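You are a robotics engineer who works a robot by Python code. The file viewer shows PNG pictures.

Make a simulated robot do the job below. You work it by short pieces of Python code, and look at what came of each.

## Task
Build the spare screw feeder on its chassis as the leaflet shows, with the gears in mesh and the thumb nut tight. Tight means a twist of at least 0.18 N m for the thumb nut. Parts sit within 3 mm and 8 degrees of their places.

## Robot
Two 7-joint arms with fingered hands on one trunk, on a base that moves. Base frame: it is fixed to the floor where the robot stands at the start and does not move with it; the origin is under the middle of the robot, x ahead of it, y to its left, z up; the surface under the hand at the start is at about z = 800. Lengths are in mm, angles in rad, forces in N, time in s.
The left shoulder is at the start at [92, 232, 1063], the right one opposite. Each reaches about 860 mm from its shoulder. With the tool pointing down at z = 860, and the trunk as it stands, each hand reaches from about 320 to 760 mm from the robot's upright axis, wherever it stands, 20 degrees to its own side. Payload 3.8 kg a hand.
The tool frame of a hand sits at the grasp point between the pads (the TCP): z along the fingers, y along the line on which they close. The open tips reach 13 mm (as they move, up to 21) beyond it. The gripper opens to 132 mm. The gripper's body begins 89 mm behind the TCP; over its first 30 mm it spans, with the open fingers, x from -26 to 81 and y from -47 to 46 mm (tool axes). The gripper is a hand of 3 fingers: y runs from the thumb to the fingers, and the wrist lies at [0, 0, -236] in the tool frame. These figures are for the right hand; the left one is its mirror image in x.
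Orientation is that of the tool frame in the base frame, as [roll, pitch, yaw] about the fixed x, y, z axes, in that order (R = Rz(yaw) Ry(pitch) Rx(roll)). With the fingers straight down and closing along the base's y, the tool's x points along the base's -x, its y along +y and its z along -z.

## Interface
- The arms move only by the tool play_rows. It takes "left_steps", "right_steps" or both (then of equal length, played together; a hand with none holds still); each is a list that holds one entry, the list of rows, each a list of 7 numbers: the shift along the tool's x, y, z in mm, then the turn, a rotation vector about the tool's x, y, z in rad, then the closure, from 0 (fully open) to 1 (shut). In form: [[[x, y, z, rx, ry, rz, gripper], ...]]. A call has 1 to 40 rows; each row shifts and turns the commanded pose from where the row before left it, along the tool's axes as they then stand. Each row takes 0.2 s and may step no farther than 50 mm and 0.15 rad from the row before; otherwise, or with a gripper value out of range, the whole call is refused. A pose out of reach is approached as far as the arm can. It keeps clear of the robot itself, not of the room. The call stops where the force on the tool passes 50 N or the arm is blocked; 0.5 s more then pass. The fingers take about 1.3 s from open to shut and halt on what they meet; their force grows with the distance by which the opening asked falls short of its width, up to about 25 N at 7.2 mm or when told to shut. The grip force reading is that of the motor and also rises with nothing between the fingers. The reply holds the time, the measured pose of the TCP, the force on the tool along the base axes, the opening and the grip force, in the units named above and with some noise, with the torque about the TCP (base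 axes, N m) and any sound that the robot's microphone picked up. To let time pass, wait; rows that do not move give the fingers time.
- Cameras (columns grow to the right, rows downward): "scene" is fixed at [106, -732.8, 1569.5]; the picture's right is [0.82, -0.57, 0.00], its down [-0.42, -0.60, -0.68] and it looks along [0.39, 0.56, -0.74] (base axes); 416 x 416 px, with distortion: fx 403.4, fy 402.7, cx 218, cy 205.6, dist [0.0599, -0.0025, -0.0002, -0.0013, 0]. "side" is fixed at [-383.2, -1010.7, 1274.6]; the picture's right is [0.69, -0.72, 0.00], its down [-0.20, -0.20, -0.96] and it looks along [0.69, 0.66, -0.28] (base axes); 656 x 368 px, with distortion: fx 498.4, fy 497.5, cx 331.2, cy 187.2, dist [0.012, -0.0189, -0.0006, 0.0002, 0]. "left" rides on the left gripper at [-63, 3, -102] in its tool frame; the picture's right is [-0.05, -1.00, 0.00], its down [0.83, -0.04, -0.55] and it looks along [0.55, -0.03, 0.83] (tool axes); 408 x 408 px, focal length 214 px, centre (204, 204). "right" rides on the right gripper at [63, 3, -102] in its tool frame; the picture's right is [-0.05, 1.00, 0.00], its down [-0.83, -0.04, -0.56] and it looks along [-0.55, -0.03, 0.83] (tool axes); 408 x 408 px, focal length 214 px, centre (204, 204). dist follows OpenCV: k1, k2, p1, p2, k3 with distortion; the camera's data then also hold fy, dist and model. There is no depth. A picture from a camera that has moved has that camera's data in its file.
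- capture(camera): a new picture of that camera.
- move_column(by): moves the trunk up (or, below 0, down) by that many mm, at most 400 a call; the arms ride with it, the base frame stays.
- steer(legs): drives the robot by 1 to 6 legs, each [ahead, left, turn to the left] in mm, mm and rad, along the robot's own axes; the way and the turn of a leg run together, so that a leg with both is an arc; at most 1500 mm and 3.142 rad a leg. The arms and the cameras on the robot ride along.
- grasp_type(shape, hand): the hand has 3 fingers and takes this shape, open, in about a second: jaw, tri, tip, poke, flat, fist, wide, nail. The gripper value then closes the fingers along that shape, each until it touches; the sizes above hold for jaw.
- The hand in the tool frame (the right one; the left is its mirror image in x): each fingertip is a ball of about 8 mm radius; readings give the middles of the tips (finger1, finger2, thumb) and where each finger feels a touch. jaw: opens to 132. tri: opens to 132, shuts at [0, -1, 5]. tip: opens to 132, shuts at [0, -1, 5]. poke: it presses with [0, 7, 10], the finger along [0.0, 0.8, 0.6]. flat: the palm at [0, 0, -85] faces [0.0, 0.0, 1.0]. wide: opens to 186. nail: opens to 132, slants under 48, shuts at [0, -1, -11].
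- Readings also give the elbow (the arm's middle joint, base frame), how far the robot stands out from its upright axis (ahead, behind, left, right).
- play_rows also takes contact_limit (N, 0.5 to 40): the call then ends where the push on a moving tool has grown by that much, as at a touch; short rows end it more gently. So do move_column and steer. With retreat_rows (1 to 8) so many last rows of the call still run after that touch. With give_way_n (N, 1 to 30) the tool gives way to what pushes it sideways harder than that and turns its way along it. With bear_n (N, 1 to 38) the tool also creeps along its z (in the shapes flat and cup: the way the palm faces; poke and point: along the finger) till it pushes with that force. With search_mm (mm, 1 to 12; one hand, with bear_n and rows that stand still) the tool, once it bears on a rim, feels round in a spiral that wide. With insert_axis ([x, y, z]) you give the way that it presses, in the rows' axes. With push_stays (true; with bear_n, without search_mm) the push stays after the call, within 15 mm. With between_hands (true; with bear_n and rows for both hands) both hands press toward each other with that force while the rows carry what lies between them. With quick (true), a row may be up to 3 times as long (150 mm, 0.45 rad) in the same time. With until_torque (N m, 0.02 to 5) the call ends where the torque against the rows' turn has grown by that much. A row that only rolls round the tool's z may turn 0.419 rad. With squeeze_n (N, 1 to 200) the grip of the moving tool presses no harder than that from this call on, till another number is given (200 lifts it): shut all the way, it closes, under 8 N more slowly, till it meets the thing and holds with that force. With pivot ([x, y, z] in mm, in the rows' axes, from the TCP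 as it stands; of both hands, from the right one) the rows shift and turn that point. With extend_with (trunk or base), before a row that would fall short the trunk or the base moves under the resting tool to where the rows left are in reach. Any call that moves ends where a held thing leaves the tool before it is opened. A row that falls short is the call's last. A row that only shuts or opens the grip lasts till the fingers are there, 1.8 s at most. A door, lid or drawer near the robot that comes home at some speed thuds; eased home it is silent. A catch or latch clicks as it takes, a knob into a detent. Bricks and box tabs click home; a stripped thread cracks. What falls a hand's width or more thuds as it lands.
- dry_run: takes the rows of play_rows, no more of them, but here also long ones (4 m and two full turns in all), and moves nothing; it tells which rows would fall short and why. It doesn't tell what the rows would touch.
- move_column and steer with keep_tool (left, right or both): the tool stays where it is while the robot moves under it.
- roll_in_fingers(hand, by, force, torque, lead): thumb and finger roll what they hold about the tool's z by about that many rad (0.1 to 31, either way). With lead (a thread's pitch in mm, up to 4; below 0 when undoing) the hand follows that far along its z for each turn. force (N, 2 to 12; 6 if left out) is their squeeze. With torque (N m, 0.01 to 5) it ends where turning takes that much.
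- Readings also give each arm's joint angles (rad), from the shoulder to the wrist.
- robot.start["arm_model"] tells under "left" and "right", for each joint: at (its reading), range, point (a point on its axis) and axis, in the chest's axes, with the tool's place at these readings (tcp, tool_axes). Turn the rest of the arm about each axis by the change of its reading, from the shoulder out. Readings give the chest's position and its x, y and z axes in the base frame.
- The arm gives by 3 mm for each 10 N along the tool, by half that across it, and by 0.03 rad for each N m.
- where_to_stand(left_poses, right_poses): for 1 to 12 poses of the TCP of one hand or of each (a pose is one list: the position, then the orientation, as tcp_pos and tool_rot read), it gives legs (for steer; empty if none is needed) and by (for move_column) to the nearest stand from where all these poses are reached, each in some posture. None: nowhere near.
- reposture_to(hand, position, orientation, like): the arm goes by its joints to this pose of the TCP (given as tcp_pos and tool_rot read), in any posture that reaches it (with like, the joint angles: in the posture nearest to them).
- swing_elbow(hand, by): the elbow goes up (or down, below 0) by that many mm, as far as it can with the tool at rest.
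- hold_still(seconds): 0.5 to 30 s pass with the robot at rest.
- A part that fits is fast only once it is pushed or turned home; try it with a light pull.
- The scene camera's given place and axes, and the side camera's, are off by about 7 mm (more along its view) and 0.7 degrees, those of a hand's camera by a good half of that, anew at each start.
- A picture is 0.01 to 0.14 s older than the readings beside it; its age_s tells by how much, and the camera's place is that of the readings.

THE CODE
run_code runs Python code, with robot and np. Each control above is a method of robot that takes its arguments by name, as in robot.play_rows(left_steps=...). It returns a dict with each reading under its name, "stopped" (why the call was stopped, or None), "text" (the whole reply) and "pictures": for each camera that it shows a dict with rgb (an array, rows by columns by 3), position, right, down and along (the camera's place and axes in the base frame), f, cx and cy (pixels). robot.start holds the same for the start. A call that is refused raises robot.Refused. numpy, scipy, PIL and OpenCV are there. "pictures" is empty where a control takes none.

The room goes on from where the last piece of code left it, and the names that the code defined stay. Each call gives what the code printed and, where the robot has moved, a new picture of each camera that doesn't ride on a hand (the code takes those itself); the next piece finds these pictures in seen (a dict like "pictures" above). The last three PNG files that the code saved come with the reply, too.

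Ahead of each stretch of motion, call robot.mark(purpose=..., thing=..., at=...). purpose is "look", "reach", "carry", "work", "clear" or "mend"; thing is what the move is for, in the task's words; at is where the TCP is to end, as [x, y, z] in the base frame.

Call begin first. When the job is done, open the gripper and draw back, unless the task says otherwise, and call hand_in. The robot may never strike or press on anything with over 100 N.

Request:
begin()

```text
The code runs in /workdir/runs/start0.
clock: 0.0
left_tcp_pos: [439.2, 36.9, 988.0]
left_tool_rot: [3.141, 0.0, -3.14]
left_force: [0.8, -1.1, 0.6]
left_ft_torque: [0.01, 0.0, 0.01]
left_grip_width: 132.0
left_grasp_force: 0.1
left_shape: jaw
left_fingertips: [[-12.0, 74.3, 5.5], [12.0, 73.9, 5.2], [0.0, -75.2, 3.6]]
left_joint angles: [2.461, 0.932, -1.426, 1.817, -1.107, 1.587, -0.15]
left_elbow: [369.8, 326.5, 1204.8]
right_tcp_pos: [288.4, -235.1, 1068.9]
right_tool_rot: [-3.141, -0.001, 3.141]
right_force: [-0.2, 0.3, 0.1]
right_ft_torque: [0.0, 0.0, -0.01]
right_grip_width: 132.0
right_grasp_force: 0.0
right_shape: jaw
right_fingertips: [[11.3, 73.8, 5.7], [-11.6, 74.5, 5.4], [0.4, -75.5, 3.9]]
right_joint angles: [0.742, 2.36, 0.482, 2.176, -0.565, 1.611, 2.52]
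right_elbow: [100.8, -466.8, 1271.0]
trunk travel left (down, up): [-350.0, 132.0]
robot x, y, heading: [-0.2, -0.1, 0.006]
stands out: [525.0, 280.0, 384.0, 542.0]
chest position: [46.1, 0.4, 1048.8]
chest axes: [[0.874, 0.0, -0.4859], [0.0, 1.0, 0.0], [0.4859, 0.0, 0.874]]
at 0 s; pictures: scene, side
```

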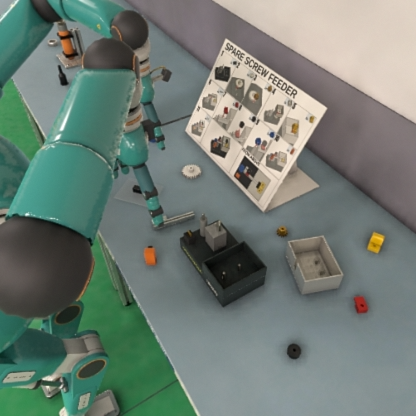

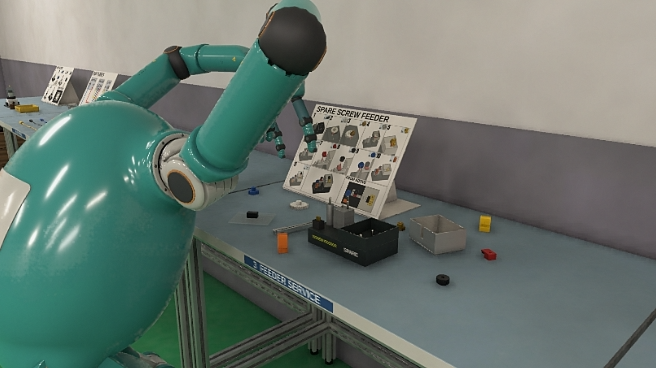

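```python
import cv2, json
from PIL import Image
print(robot.start.keys())
print({k:(v if k!='pictures' else None) for k,v in robot.start.items()})
P={}
for c in ['scene','side','left','right']:
    r=robot.capture(camera=c)
    P[c]=r['pictures'][c]
    print(c,{k:v for k,v in P[c].items() if k!='rgb'})
def up(im,s,box=None):
    if box is not None: im=im[box[1]:box[3],box[0]:box[2]]
    return cv2.resize(im,None,fx=s,fy=s,interpolation=cv2.INTER_CUBIC)
def save(im,n): Image.fromarray(im).save(n)
save(up(P['scene']['rgb'],3),'a.png')
save(up(P['left']['rgb'],2.5),'b.png')
save(up(P['right']['rgb'],2.5),'c.png')
```

```text
dict_keys(['stopped', 'text', 'clock', 'left_tcp_pos', 'left_tool_rot', 'left_force', 'left_ft_torque', 'left_grip_width', 'left_grasp_force', 'left_shape', 'left_fingertips', 'left_joint angles', 'left_elbow', 'right_tcp_pos', 'right_tool_rot', 'right_force', 'right_ft_torque', 'right_grip_width', 'right_grasp_force', 'right_shape', 'right_fingertips', 'right_joint angles', 'right_elbow', 'trunk travel left (down, up)', 'robot x, y, heading', 'stands out', 'chest position', 'chest axes', 'pictures', 'arm_model'])
{'stopped': None, 'text': 'clock: 0.0\nleft_tcp_pos: [439.2, 36.9, 988.0]\nleft_tool_rot: [3.141, 0.0, -3.14]\nleft_force: [0.8, -1.1, 0.6]\nleft_ft_torque: [0.01, 0.0, 0.01]\nleft_grip_width: 132.0\nleft_grasp_force: 0.1\nleft_shape: jaw\nleft_fingertips: [[-12.0, 74.3, 5.5], [12.0, 73.9, 5.2], [0.0, -75.2, 3.6]]\nleft_joint angles: [2.461, 0.932, -1.426, 1.817, -1.107, 1.587, -0.15]\nleft_elbow: [369.8, 326.5, 1204.8]\nright_tcp_pos: [288.4, -235.1, 1068.9]\nright_tool_rot: [-3.141, -0.001, 3.141]\nright_force: [-0.2, 0.3, 0.1]\nright_ft_torque: [0.0, 0.0, -0.01]\nright_grip_width: 132.0\nright_grasp_force: 0.0\nright_shape: jaw\nright_fingertips: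 [[11.3, 73.8, 5.7], [-11.6, 74.5, 5.4], [0.4, -75.5, 3.9]]\nright_joint angles: [0.742, 2.36, 0.482, 2.176, -0.565, 1.611, 2.52]\nright_elbow: [100.8, -466.8, 1271.0]\ntrunk travel left (down, up): [-350.0, 132.0]\nrobot x, y, heading: [-0.2, -0.1, 0.006]\nstands out: [525.0, 280.0, 384.0, 542.0]\nchest position: [46.1, 0.4, 1048.8]\nchest axes: [[0.874, 0.0, -0.4859], [0.0, 1.0, 0.0], [0.4859, 0.0, 0.874]]', 'clock': 0.0, 'left_tcp_pos': [439.2, 36.9, 988.0], 'left_tool_rot': [3.141, 0.0, -3.14], 'left_force': [0.8, -1.1, 0.6], 'left_ft_torque': [0.01, 0.0, 0.01], 'left_grip_width': 132.0, 'left_grasp_force': 0.1, 'left_shape': 'jaw', 'left_fingertips': [[-12.0, 74.3, 5.5], [12.0, 73.9, 5.2], [0.0, -75.2, 3.6]], 'left_joint angles': [2.461, 0.932, -1.426, 1.817, -1.107, 1.587, -0.15], 'left_elbow': [369.8, 326.5, 1204.8], 'right_tcp_pos': [288.4, -235.1, 1068.9], 'right_tool_rot': [-3.141, -0.001, 3.141], 'right_force': [-0.2, 0.3, 0.1], 'right_ft_torque': [0.0, 0.0, -0.01], 'right_grip_width': 132.0, 'right_grasp_force': 0.0, 'right_shape': 'jaw', 'right_fingertips': [[11.3, 73.8, 5.7], [-11.6, 74.5, 5.4], [0.4, -75.5, 3.9]], 'right_joint angles': [0.742, 2.36, 0.482, 2.176, -0.565, 1.611, 2.52], 'right_elbow': [100.8, -466.8, 1271.0], 'trunk travel left (down, up)': [-350.0, 132.0], 'robot x, y, heading': [-0.2, -0.1, 0.006], 'stands out': [525.0, 280.0, 384.0, 542.0], 'chest position': [46.1, 0.4, 1048.8], 'chest axes': [[0.874, 0.0, -0.4859], [0.0, 1.0, 0.0], [0.4859, 0.0, 0.874]], 'pictures': None, 'arm_model': {'left': {'at': [2.46179, 0.93201, -1.42628, 1.81759, -1.10724, 1.58633, -0.1501], 'range': [[-1.15192, 2.96706], [-0.40143, 2.56563], [-2.56563, 2.56563], [0.03491, 2.51327], [-2.86234, 2.86234], [-2.00713, 2.00713], [-3.00197, 3.00197]], 'point': [[20.0,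 173.9, 0.0], [32.8, 232.2, 34.6], [81.9, 268.8, 109.5], [203.9, 327.0, 292.6], [232.1, 237.1, 325.2], [257.2, 37.1, 342.8], [283.9, 37.0, 294.8]], 'axis': [[0.0, -0.9553, -0.2955], [-0.7776, -0.1858, 0.6006], [-0.5073, -0.3789, -0.774], [0.823, 0.0533, -0.5655], [-0.1239, 0.9885, -0.0872], [0.8639, 0.1507, 0.4807], [-0.4862, 0.0003, 0.8738]], 'slides': [False, False, False, False, False, False, False], 'tcp': [372.1, 37.0, 136.3], 'tool_axes': [[-0.8738, -0.0012, -0.4862], [-0.0009, 1.0, -0.0009], [0.4862, -0.0003, -0.8738]]}, 'right': {'at': [0.74264, 2.36021, 0.48241, 2.17643, -0.56461, 1.61007, 2.51973], 'range': [[-1.15192, 2.96706], [-0.40143, 2.56563], [-2.56563, 2.56563], [0.03491, 2.51327], [-2.86234, 2.86234], [-2.00713, 2.00713], [-3.00197, 3.00197]], 'point': [[20.0, -173.9, 0.0], [33.8, -241.3, 5.1], [3.0, -313.0, 62.4], [-57.6, -466.1, 219.4], [-12.3, -398.8, 277.5], [86.8, -234.5, 341.8], [113.5, -234.5, 293.7]], 'axis': [[0.0, -0.9553, 0.2955], [-0.7367, -0.1998, -0.646], [-0.3179, -0.7408, 0.5917], [-0.8705, 0.4754, 0.1275], [0.4899, 0.8119, 0.3176], [-0.71, 0.583, -0.3951], [0.4863, 0.0, -0.8738]], 'slides': [False, False, False, False, False, False, False], 'tcp': [201.7, -234.5, 135.2], 'tool_axes': [[-0.8738, 0.0005, -0.4863], [0.0005, 1.0, 0.0003], [0.4863, 0.0, -0.8738]]}}}
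scene {'position': array([ 106. , -732.8, 1569.5]), 'right': array([ 0.8207, -0.5714,  0.    ]), 'down': array([-0.4209, -0.6045, -0.6764]), 'along': array([ 0.3865,  0.5551, -0.7366]), 'f': 403.4, 'cx': 218.0, 'cy': 205.6, 'fy': 402.7, 'dist': array([ 0.0599, -0.0025, -0.0002, -0.0013,  0.    ]), 'model': 'radial', 'age_s': 0.079}
side {'position': array([ -383.2, -1010.7,  1274.6]), 'right': array([ 0.6927, -0.7212,  0.    ]), 'down': array([-0.203 , -0.195 , -0.9596]), 'along': array([ 0.692 ,  0.6647, -0.2815]), 'f': 498.4, 'cx': 331.2, 'cy': 187.2, 'fy': 497.5, 'dist': array([ 0.012 , -0.0189, -0.0006,  0.0002,  0.    ]), 'model': 'radial', 'age_s': 0.089}
left {'position': array([ 501.7,   40.6, 1089.6]), 'right': array([ 5.260e-02, -9.986e-01,  5.000e-04]), 'down': array([-0.8315, -0.0435,  0.5538]), 'along': array([-0.5531, -0.0296, -0.8326]), 'f': 213.7, 'cx': 204.0, 'cy': 204.0, 'age_s': 0.044}
right {'position': array([ 225.7, -230.7, 1171.6]), 'right': array([0.0521, 0.9986, 0.001 ]), 'down': array([ 0.83  , -0.0438,  0.5561]), 'along': array([ 0.5553, -0.0281, -0.8312]), 'f': 213.7, 'cx': 204.0, 'cy': 204.0, 'age_s': 0.039}
at 0 s; pictures: a.png, b.png, c.png
```

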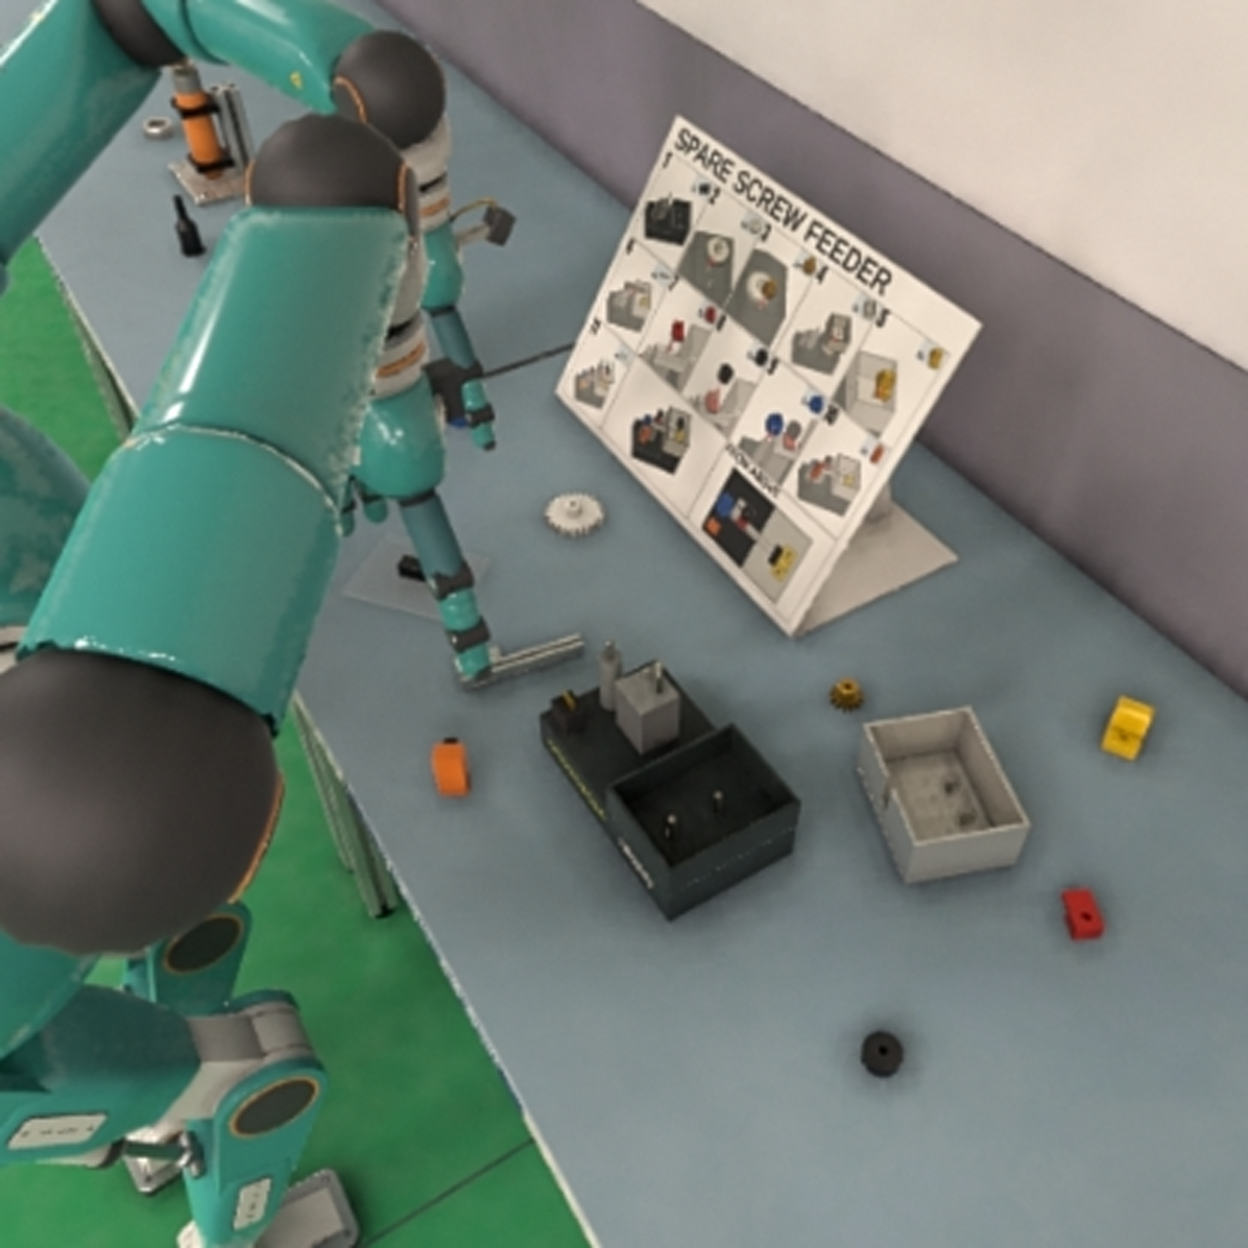

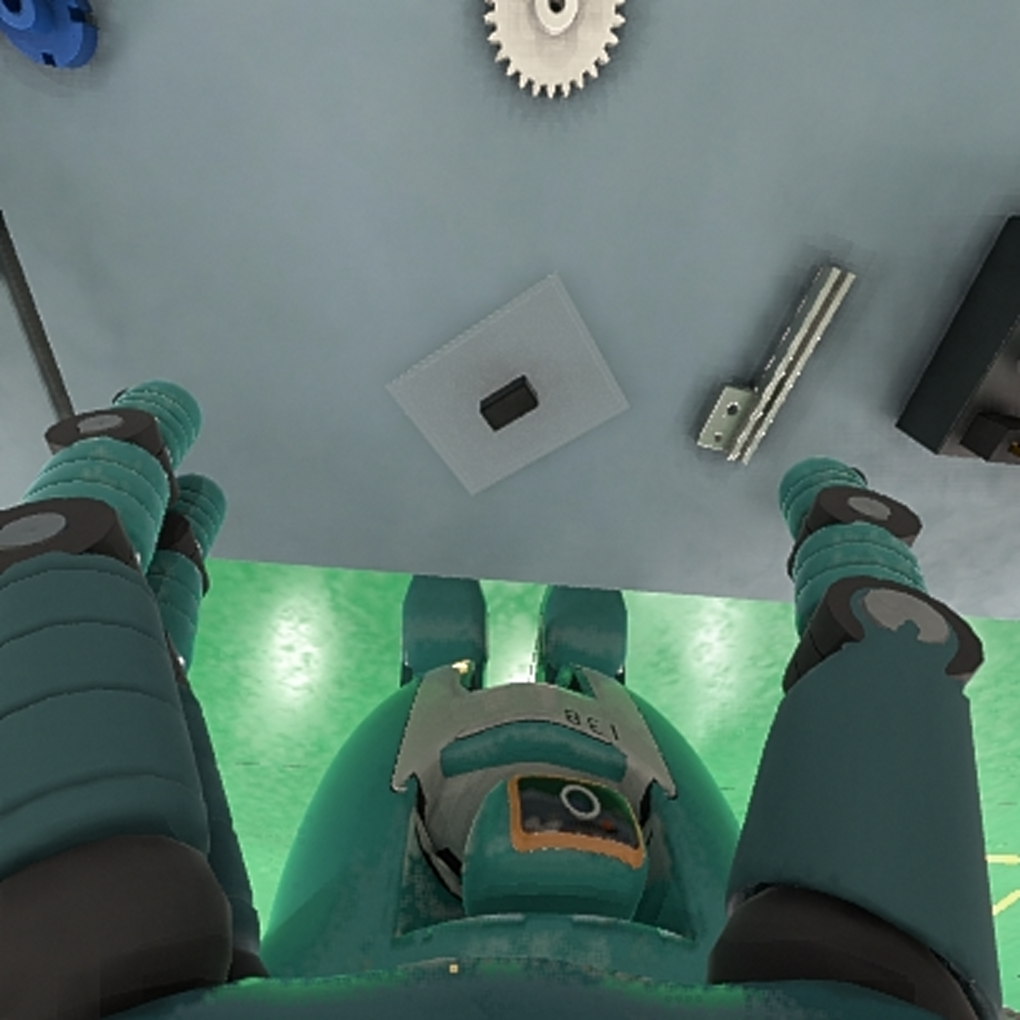

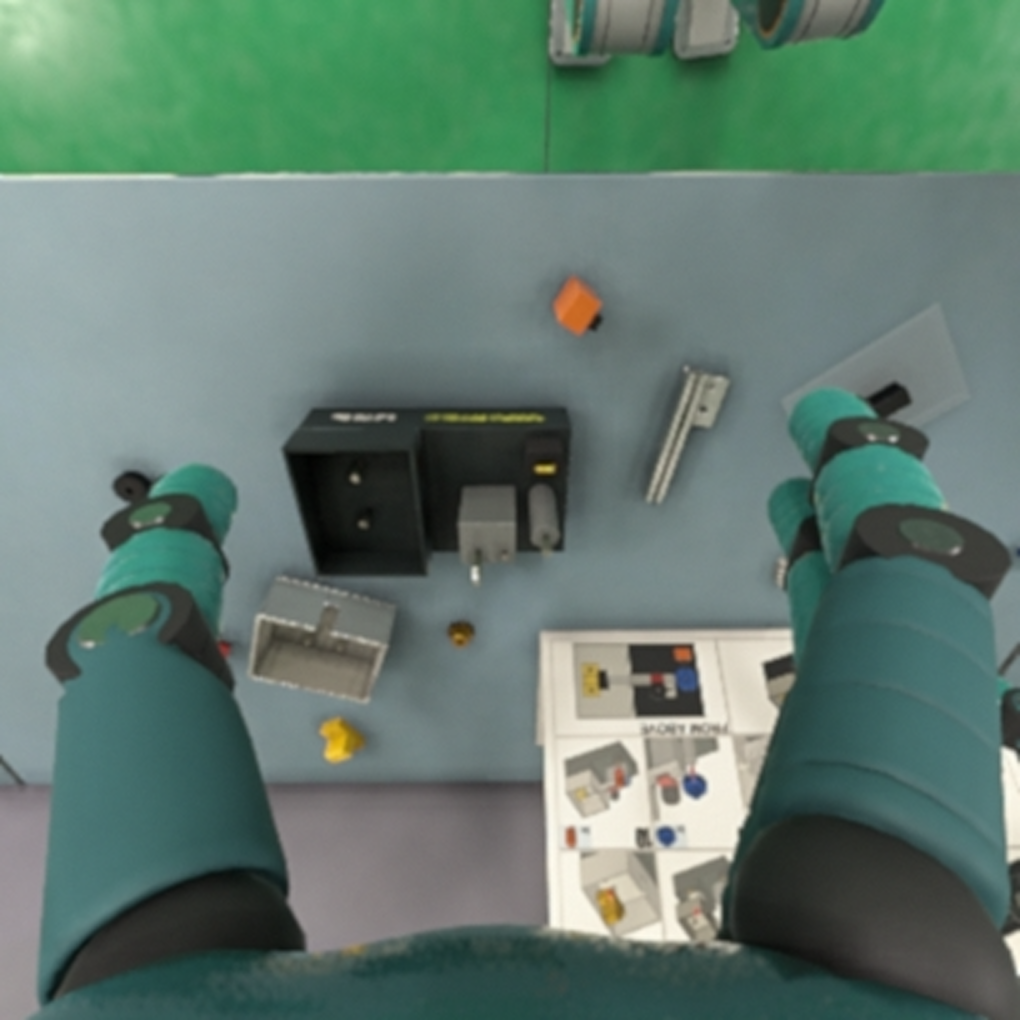

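```python
from scipy.spatial.transform import Rotation as Rot
def avg(c,n=8):
    ims=[];
    for i in range(n):
        p=robot.capture(camera=c)['pictures'][c]; ims.append(p['rgb'].astype(float))
    p=dict(p); p['rgb']=np.clip(np.mean(ims,0),0,255).astype(np.uint8); return p
def ray(p,u,v):
    f=p['f']; fy=p.get('fy',f)
    if 'dist' in p:
        K=np.array([[f,0,p['cx']],[0,fy,p['cy']],[0,0,1.]])
        x,y=cv2.undistortPoints(np.array([[[u,v]]],float),K,np.array(p['dist'],float))[0,0]
    else: x,y=(u-p['cx'])/f,(v-p['cy'])/fy
    d=np.array(p['along'])+x*np.array(p['right'])+y*np.array(p['down'])
    return np.array(p['position'],float),d/np.linalg.norm(d)
def onz(p,u,v,z):
    o,d=ray(p,u,v); return o+d*(z-o[2])/d[2]
def proj(p,X):
    X=np.atleast_2d(np.array(X,float))-np.array(p['position'])
    x=X@p['right'];y=X@p['down'];z=X@p['along']
    x=x/z;y=y/z
    if 'dist' in p:
        k1,k2,p1,p2,k3=p['dist'];r2=x*x+y*y;g=1+k1*r2+k2*r2**2+k3*r2**3
        x,y=x*g+2*p1*x*y+p2*(r2+2*x*x),y*g+p1*(r2+2*y*y)+2*p2*x*y
    return np.stack([p['cx']+p['f']*x,p['cy']+p.get('fy',p['f'])*y],1)
def tri(obs):
    A=np.zeros((3,3));b=np.zeros(3)
    for p,u,v in obs:
        o,d=ray(p,u,v);M=np.eye(3)-np.outer(d,d);A+=M;b+=M@o
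    X=np.linalg.solve(A,b)
    return X,[np.round(proj(p,X)[0]-[u,v],1) for p,u,v in obs]
for c in P: P[c]=avg(c,10)
P0=dict(P)
save(up(P['side']['rgb'],5,(270,90,510,300)),'a.png')
save(up(P['scene']['rgb'],7,(175,30,335,220)),'b.png')
save(up(P['side']['rgb'],7,(215,170,365,270)),'c.png')
```

```text
at 0 s; pictures: a.png, b.png, c.png
```

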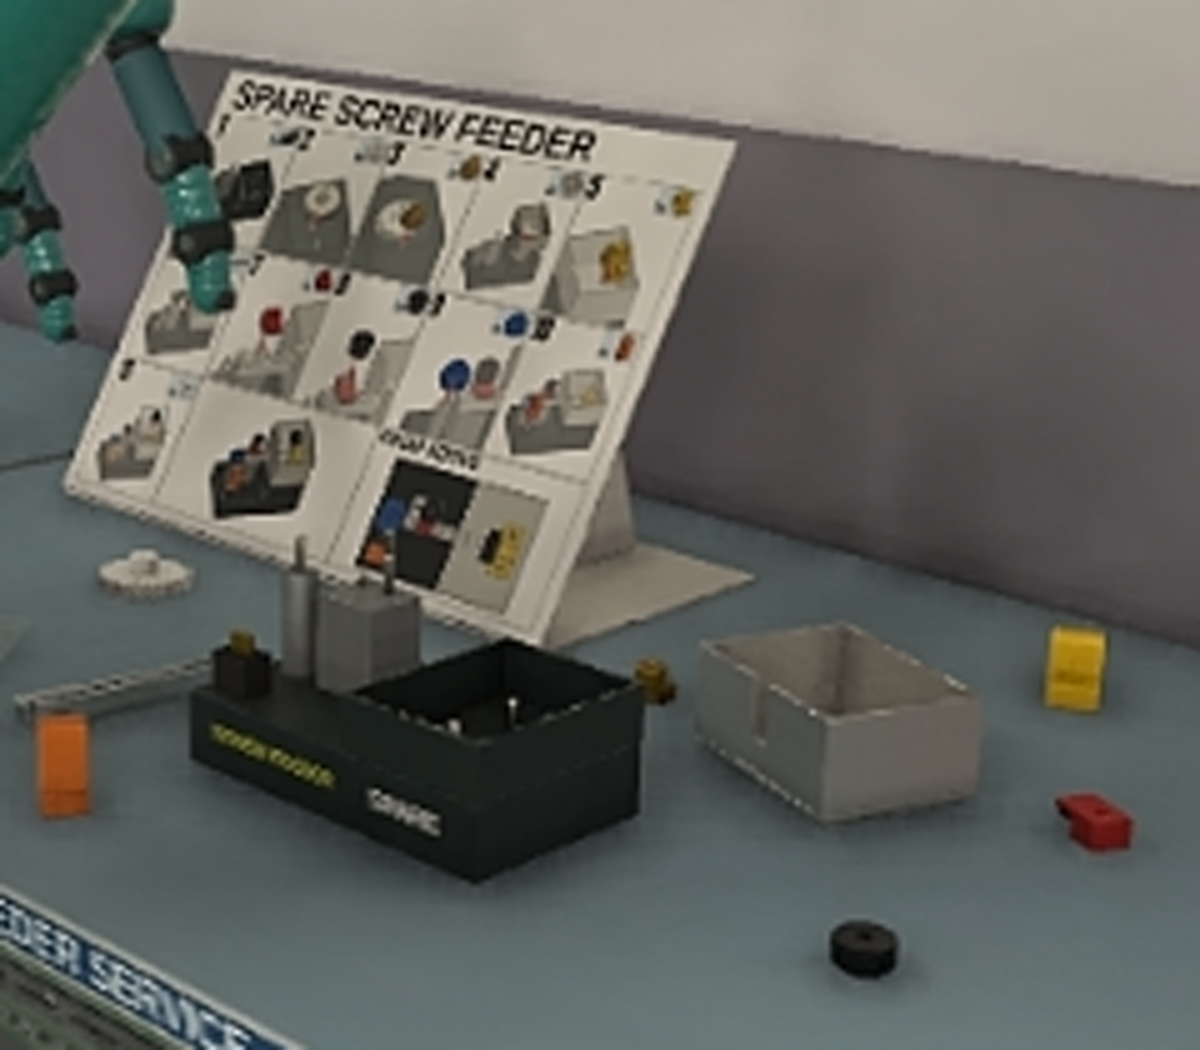

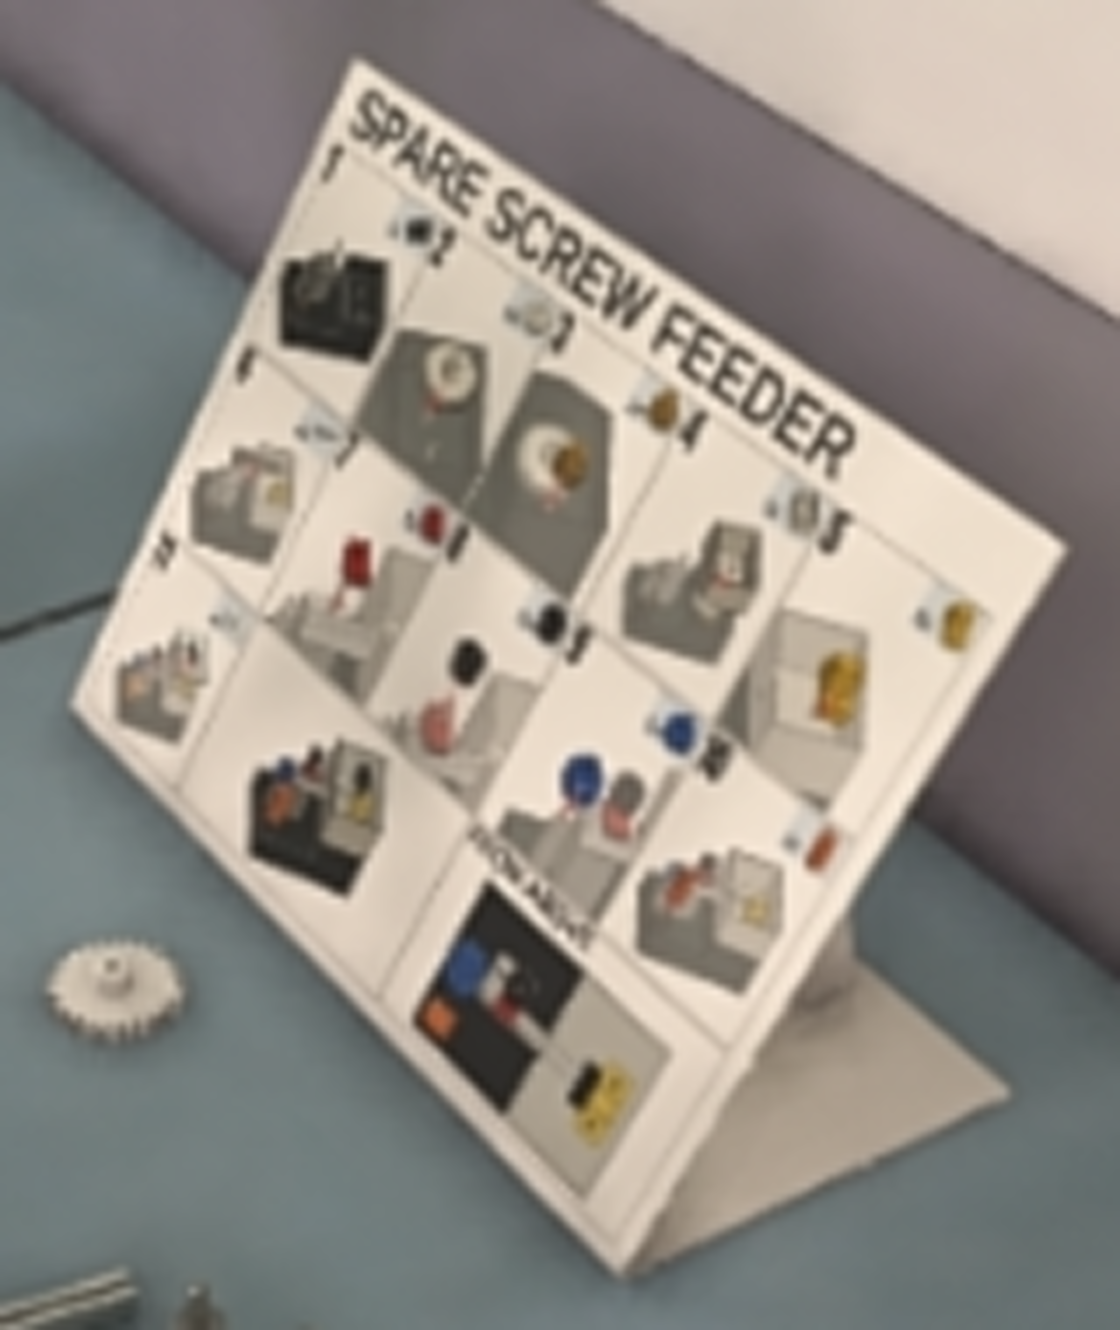

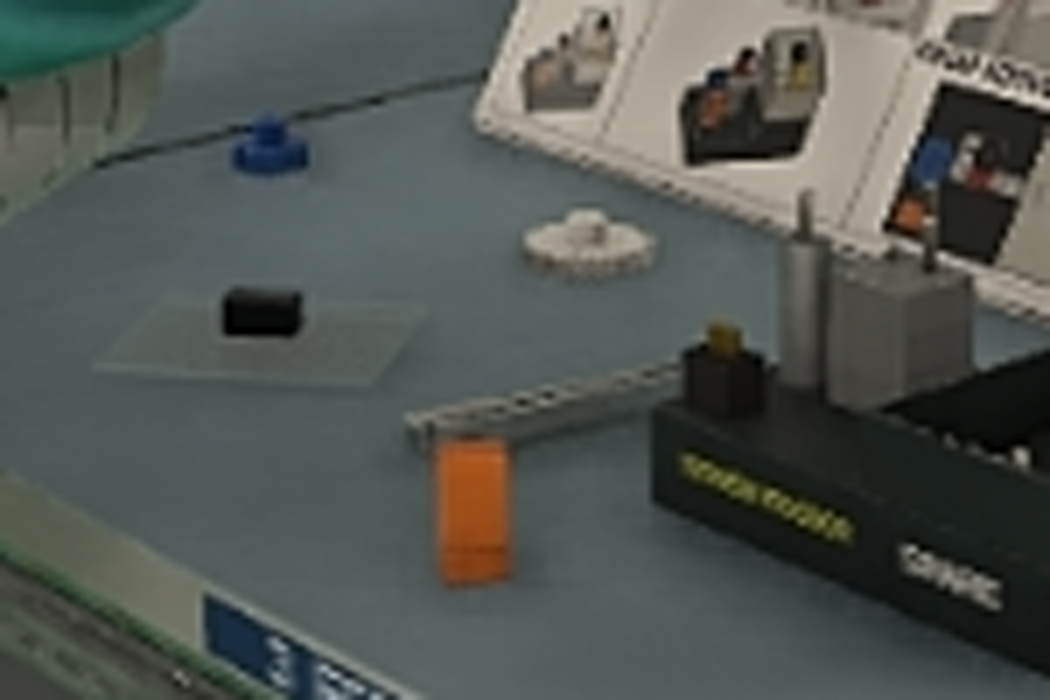

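```python
S,D,L,R_=P['scene'],P['side'],P['left'],P['right']
def px(x,y,s,box=(0,0)): return ((x+0.5)/s-0.5+box[0],(y+0.5)/s-0.5+box[1])
sc=lambda x,y:(S,*px(x,y,7,(175,30)))
sd=lambda x,y:(D,*px(x,y,5,(270,90)))
for n,a,b in [('TL',sc(355,57),sd(232,70)),('TR',sc(1068,545),sd(738,143)),('BL',sc(72,708),sd(65,487)),('BR',sc(622,1278),sd(540,645)),('gear',sc(115,965),sd(145,555))]:
    print(n,tri([a,b]))
s3=lambda x,y:(S,*px(x,y,3))
r25=lambda x,y:(R_,*px(x,y,2.5))
l25=lambda x,y:(L,*px(x,y,2.5))
for n,o in [('nut',[s3(882,1050),sd(864,936),r25(130,487)]),('red',[s3(1086,917),sd(1100,812)]),('pinion',[s3(847,686),sd(652,663),r25(461,637)]),
 ('post',[s3(611,644),sd(300,538),r25(547,550)]),('stud',[s3(659,664),sd(390,555),r25(476,582)]),
 ('ch corner bottom',[s3(672,916),sd(477,882),r25(312,409)]),('ch corner top',[s3(668,868),sd(475,745),r25(286,449)]),
 ('ch corner top far',[s3(799,802),sd(643,686),r25(317,573)]),('gear',[sc(115,965),sd(145,555),l25(556,5)])]:
    print(n,tri(o))
print('blue',onz(L,*px(10,8,2.5),815), onz(D,*px(270,120,7,(215,170)),820))
print('lid',onz(L,*px(510,400,2.5),815))
print('orange',onz(R_,*px(578,310,2.5),830))
print('yellow',onz(S,*px(1128,730,3),815))
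print('hopper',onz(S,*px(945,780,3),845))
```

```text
TL (array([ 711.85286339,  105.50548411, 1087.37364064]), [array([-0.3, -0.2]), array([0.3, 0.1])])
TR (array([ 711.44171148, -268.02031792, 1081.00489907]), [array([1.1, 0.4]), array([-0.9, -0.1])])
BL (array([578.80106276, 119.47154703, 841.42066093]), [array([-0.5, -0.2]), array([0.4, 0.2])])
BR (array([ 568.73359394, -261.44505993,  836.73039658]), [array([0., 0.]), array([-0.,  0.])])
gear (array([503.1324945 , -35.45527368, 849.71039774]), [array([-0.4, -0.2]), array([0.3, 0.2])])
nut (array([ 419.71387026, -544.26318159,  815.45742301]), [array([ 2.2, -6.9]), array([-1. ,  3.8]), array([-4.8, -2.6])])
red (array([ 572.230398  , -566.81540082,  835.78391037]), [array([0.5, 0.2]), array([-0.5,  0. ])])
pinion (array([ 595.29669701, -305.85835412,  822.15410475]), [array([ 1.2, -5.6]), array([-2.4,  3.3]), array([-4.2, -0.8])])
post (array([ 420.96114888, -227.84246911,  914.40885187]), [array([ 1. , -6.3]), array([-1.6,  2.6]), array([-6. , -3.1])])
stud (array([ 439.10478519, -269.23526186,  915.08012802]), [array([ 2.6, -5.1]), array([-1.5,  0.9]), array([-3.8, -5.3])])
ch corner bottom (array([ 365.97391095, -388.24469475,  807.59540602]), [array([ 2.1, -5.8]), array([-1. ,  2.9]), array([-4. , -3.2])])
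ch corner top (array([ 365.26922011, -385.53231089,  869.88695188]), [array([ 2.8, -6.4]), array([-1.2,  3. ]), array([-5. , -4.3])])
ch corner top far (array([ 469.75901115, -393.66028197,  868.85812311]), [array([ 2.1, -6.1]), array([-1.8,  3.2]), array([-4.5, -2.3])])
gear (array([543.85154363,  18.49954955, 813.8953897 ]), [array([ 2.3, -6.8]), array([-1.7,  4.8]), array([6.8, 9.4])])
blue [538.21396103 232.69166018 815.        ] [562.57400707 249.54252682 820.        ]
lid [391.32594222  35.04060761 815.        ]
orange [ 307.80513051 -193.23709138  830.        ]
yellow [ 734.95580634 -470.4221951   815.        ]
hopper [ 566.93431054 -436.91712368  845.        ]
at 0 s; pictures: none, as the robot has not moved
```

```python
def crop(p,box,s,name=None,gam=1.0,pts=None,grid=10):
    im=p['rgb'] if isinstance(p,dict) else p
    im=(255*(im/255.)**gam).astype(np.uint8)
    o=up(im,s,box).copy()
    if grid:
        for u in range((box[0]//grid+1)*grid,box[2],grid):
            x=int((u-box[0]+0.5)*s); cv2.line(o,(x,0),(x,8),(255,255,0),1); cv2.putText(o,str(u),(x-12,20),0,0.4,(255,255,0),1)
        for v in range((box[1]//grid+1)*grid,box[3],grid):
            y=int((v-box[1]+0.5)*s); cv2.line(o,(0,y),(8,y),(255,255,0),1); cv2.putText(o,str(v),(10,y+4),0,0.4,(255,255,0),1)
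    if pts is not None:
        for u,v in pts:
            x,y=(u-box[0]+0.5)*s-0.5,(v-box[1]+0.5)*s-0.5
            if abs(x)<1e4 and abs(y)<1e4: cv2.drawMarker(o,(int(round(x)),int(round(y))),(255,0,255),cv2.MARKER_CROSS,7,1)
    if name: save(o,name)
    return o
crop(S,(135,200,280,315),8,'a.png',0.6)
crop(D,(295,190,410,275),10,'b.png',0.6)
crop(R_,(90,100,300,290),5.5,'c.png',0.6);
```

```text
at 0 s; pictures: a.png, b.png, c.png
```

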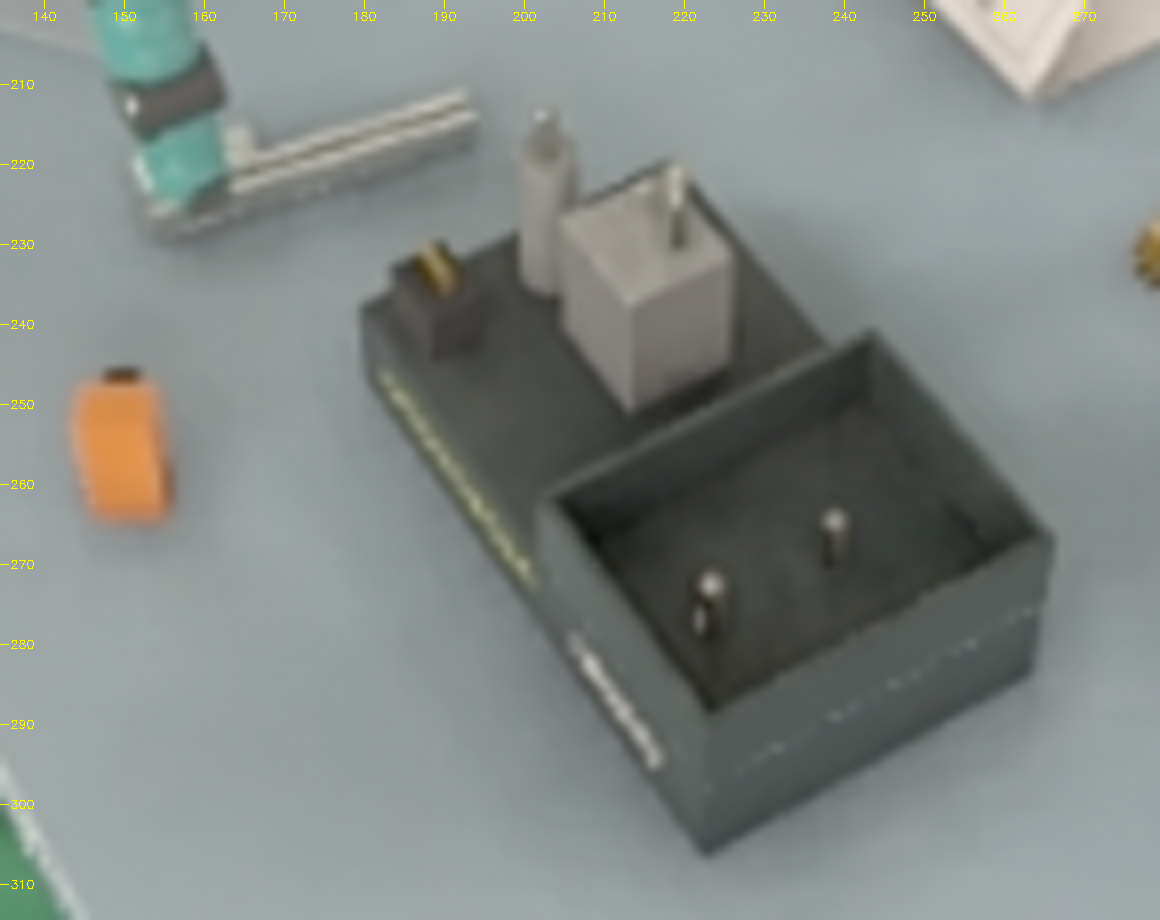

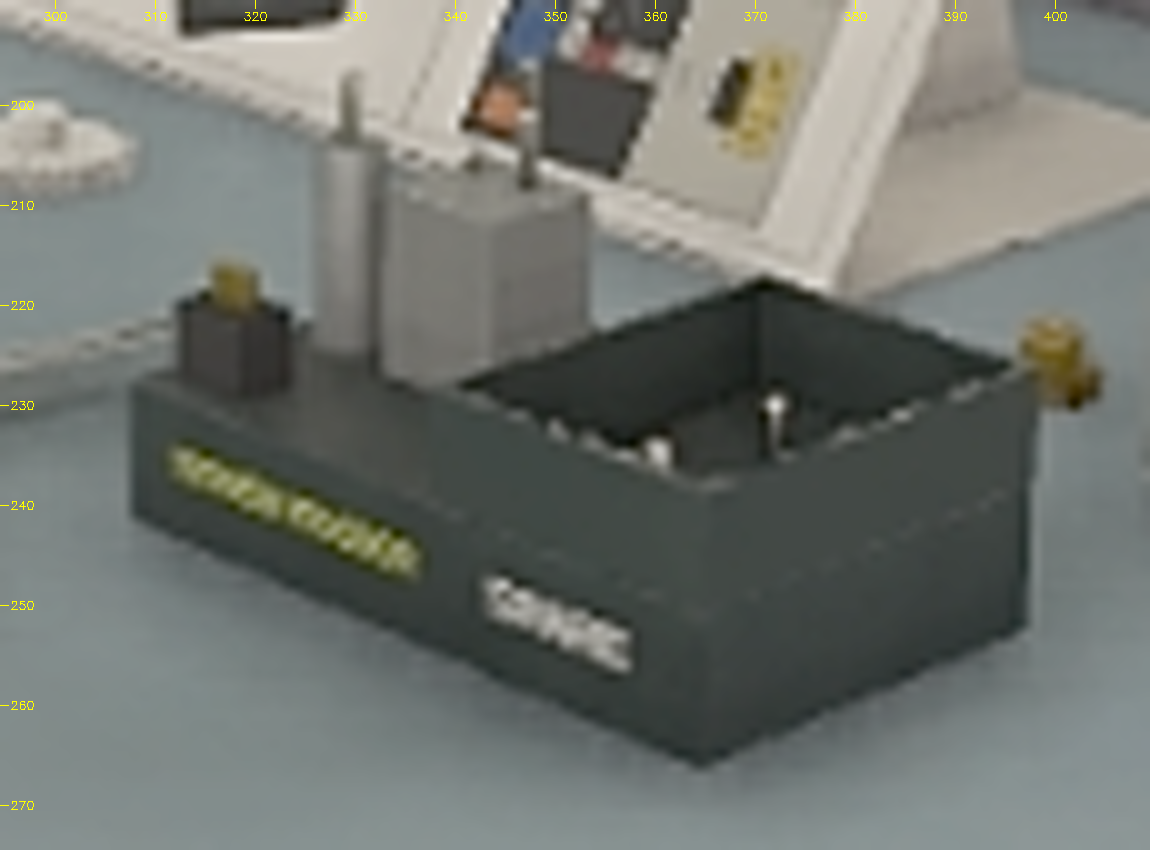

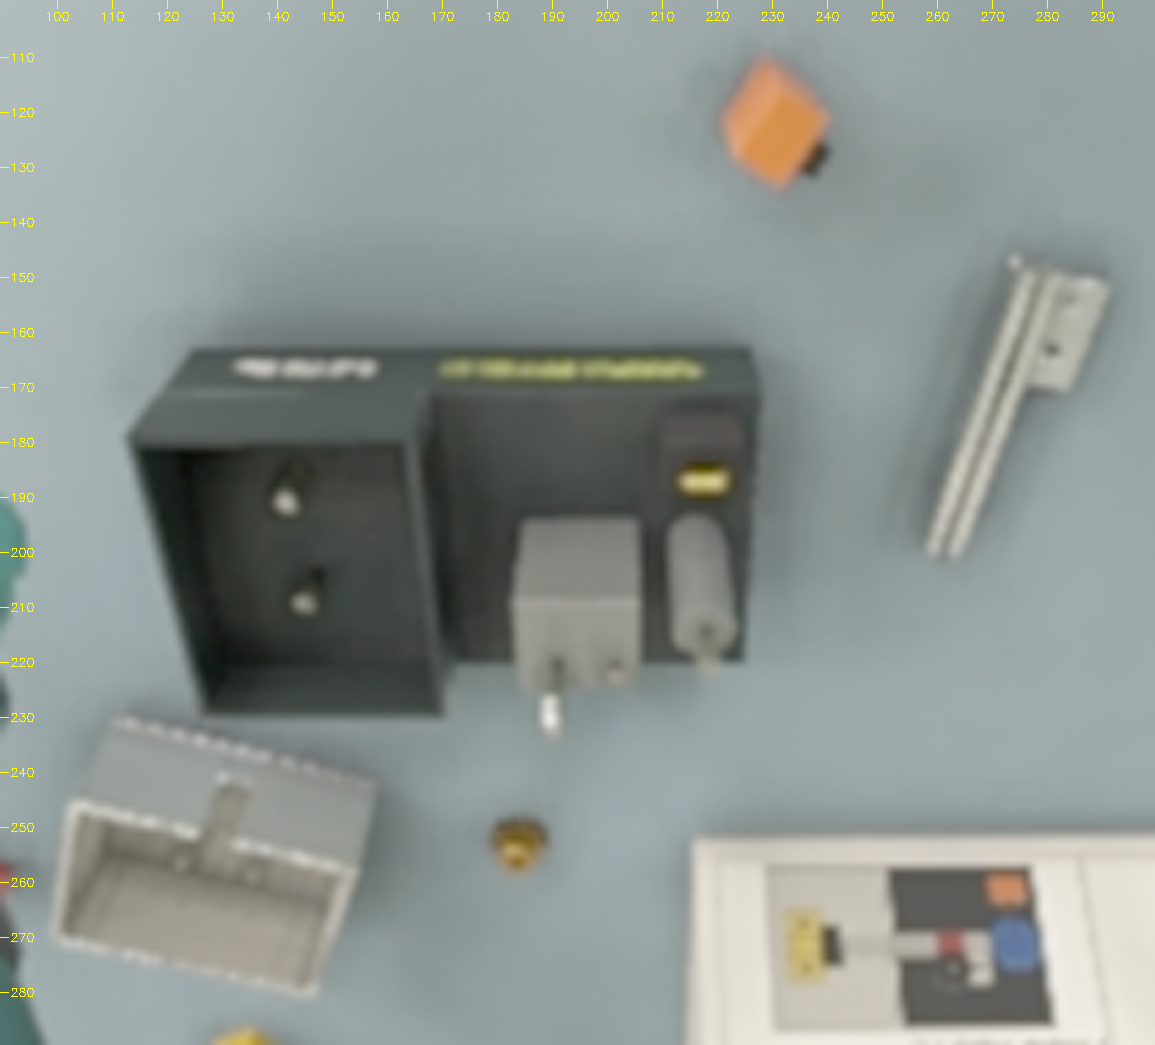

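```python
crop(L,(140,80,408,215),4.5,'a.png',0.8)
crop(R_,(255,100,408,215),7,'b.png',0.8)
crop(S,(105,120,215,235),9,'c.png',0.8);
```

```text
at 0 s; pictures: a.png, b.png, c.png
```

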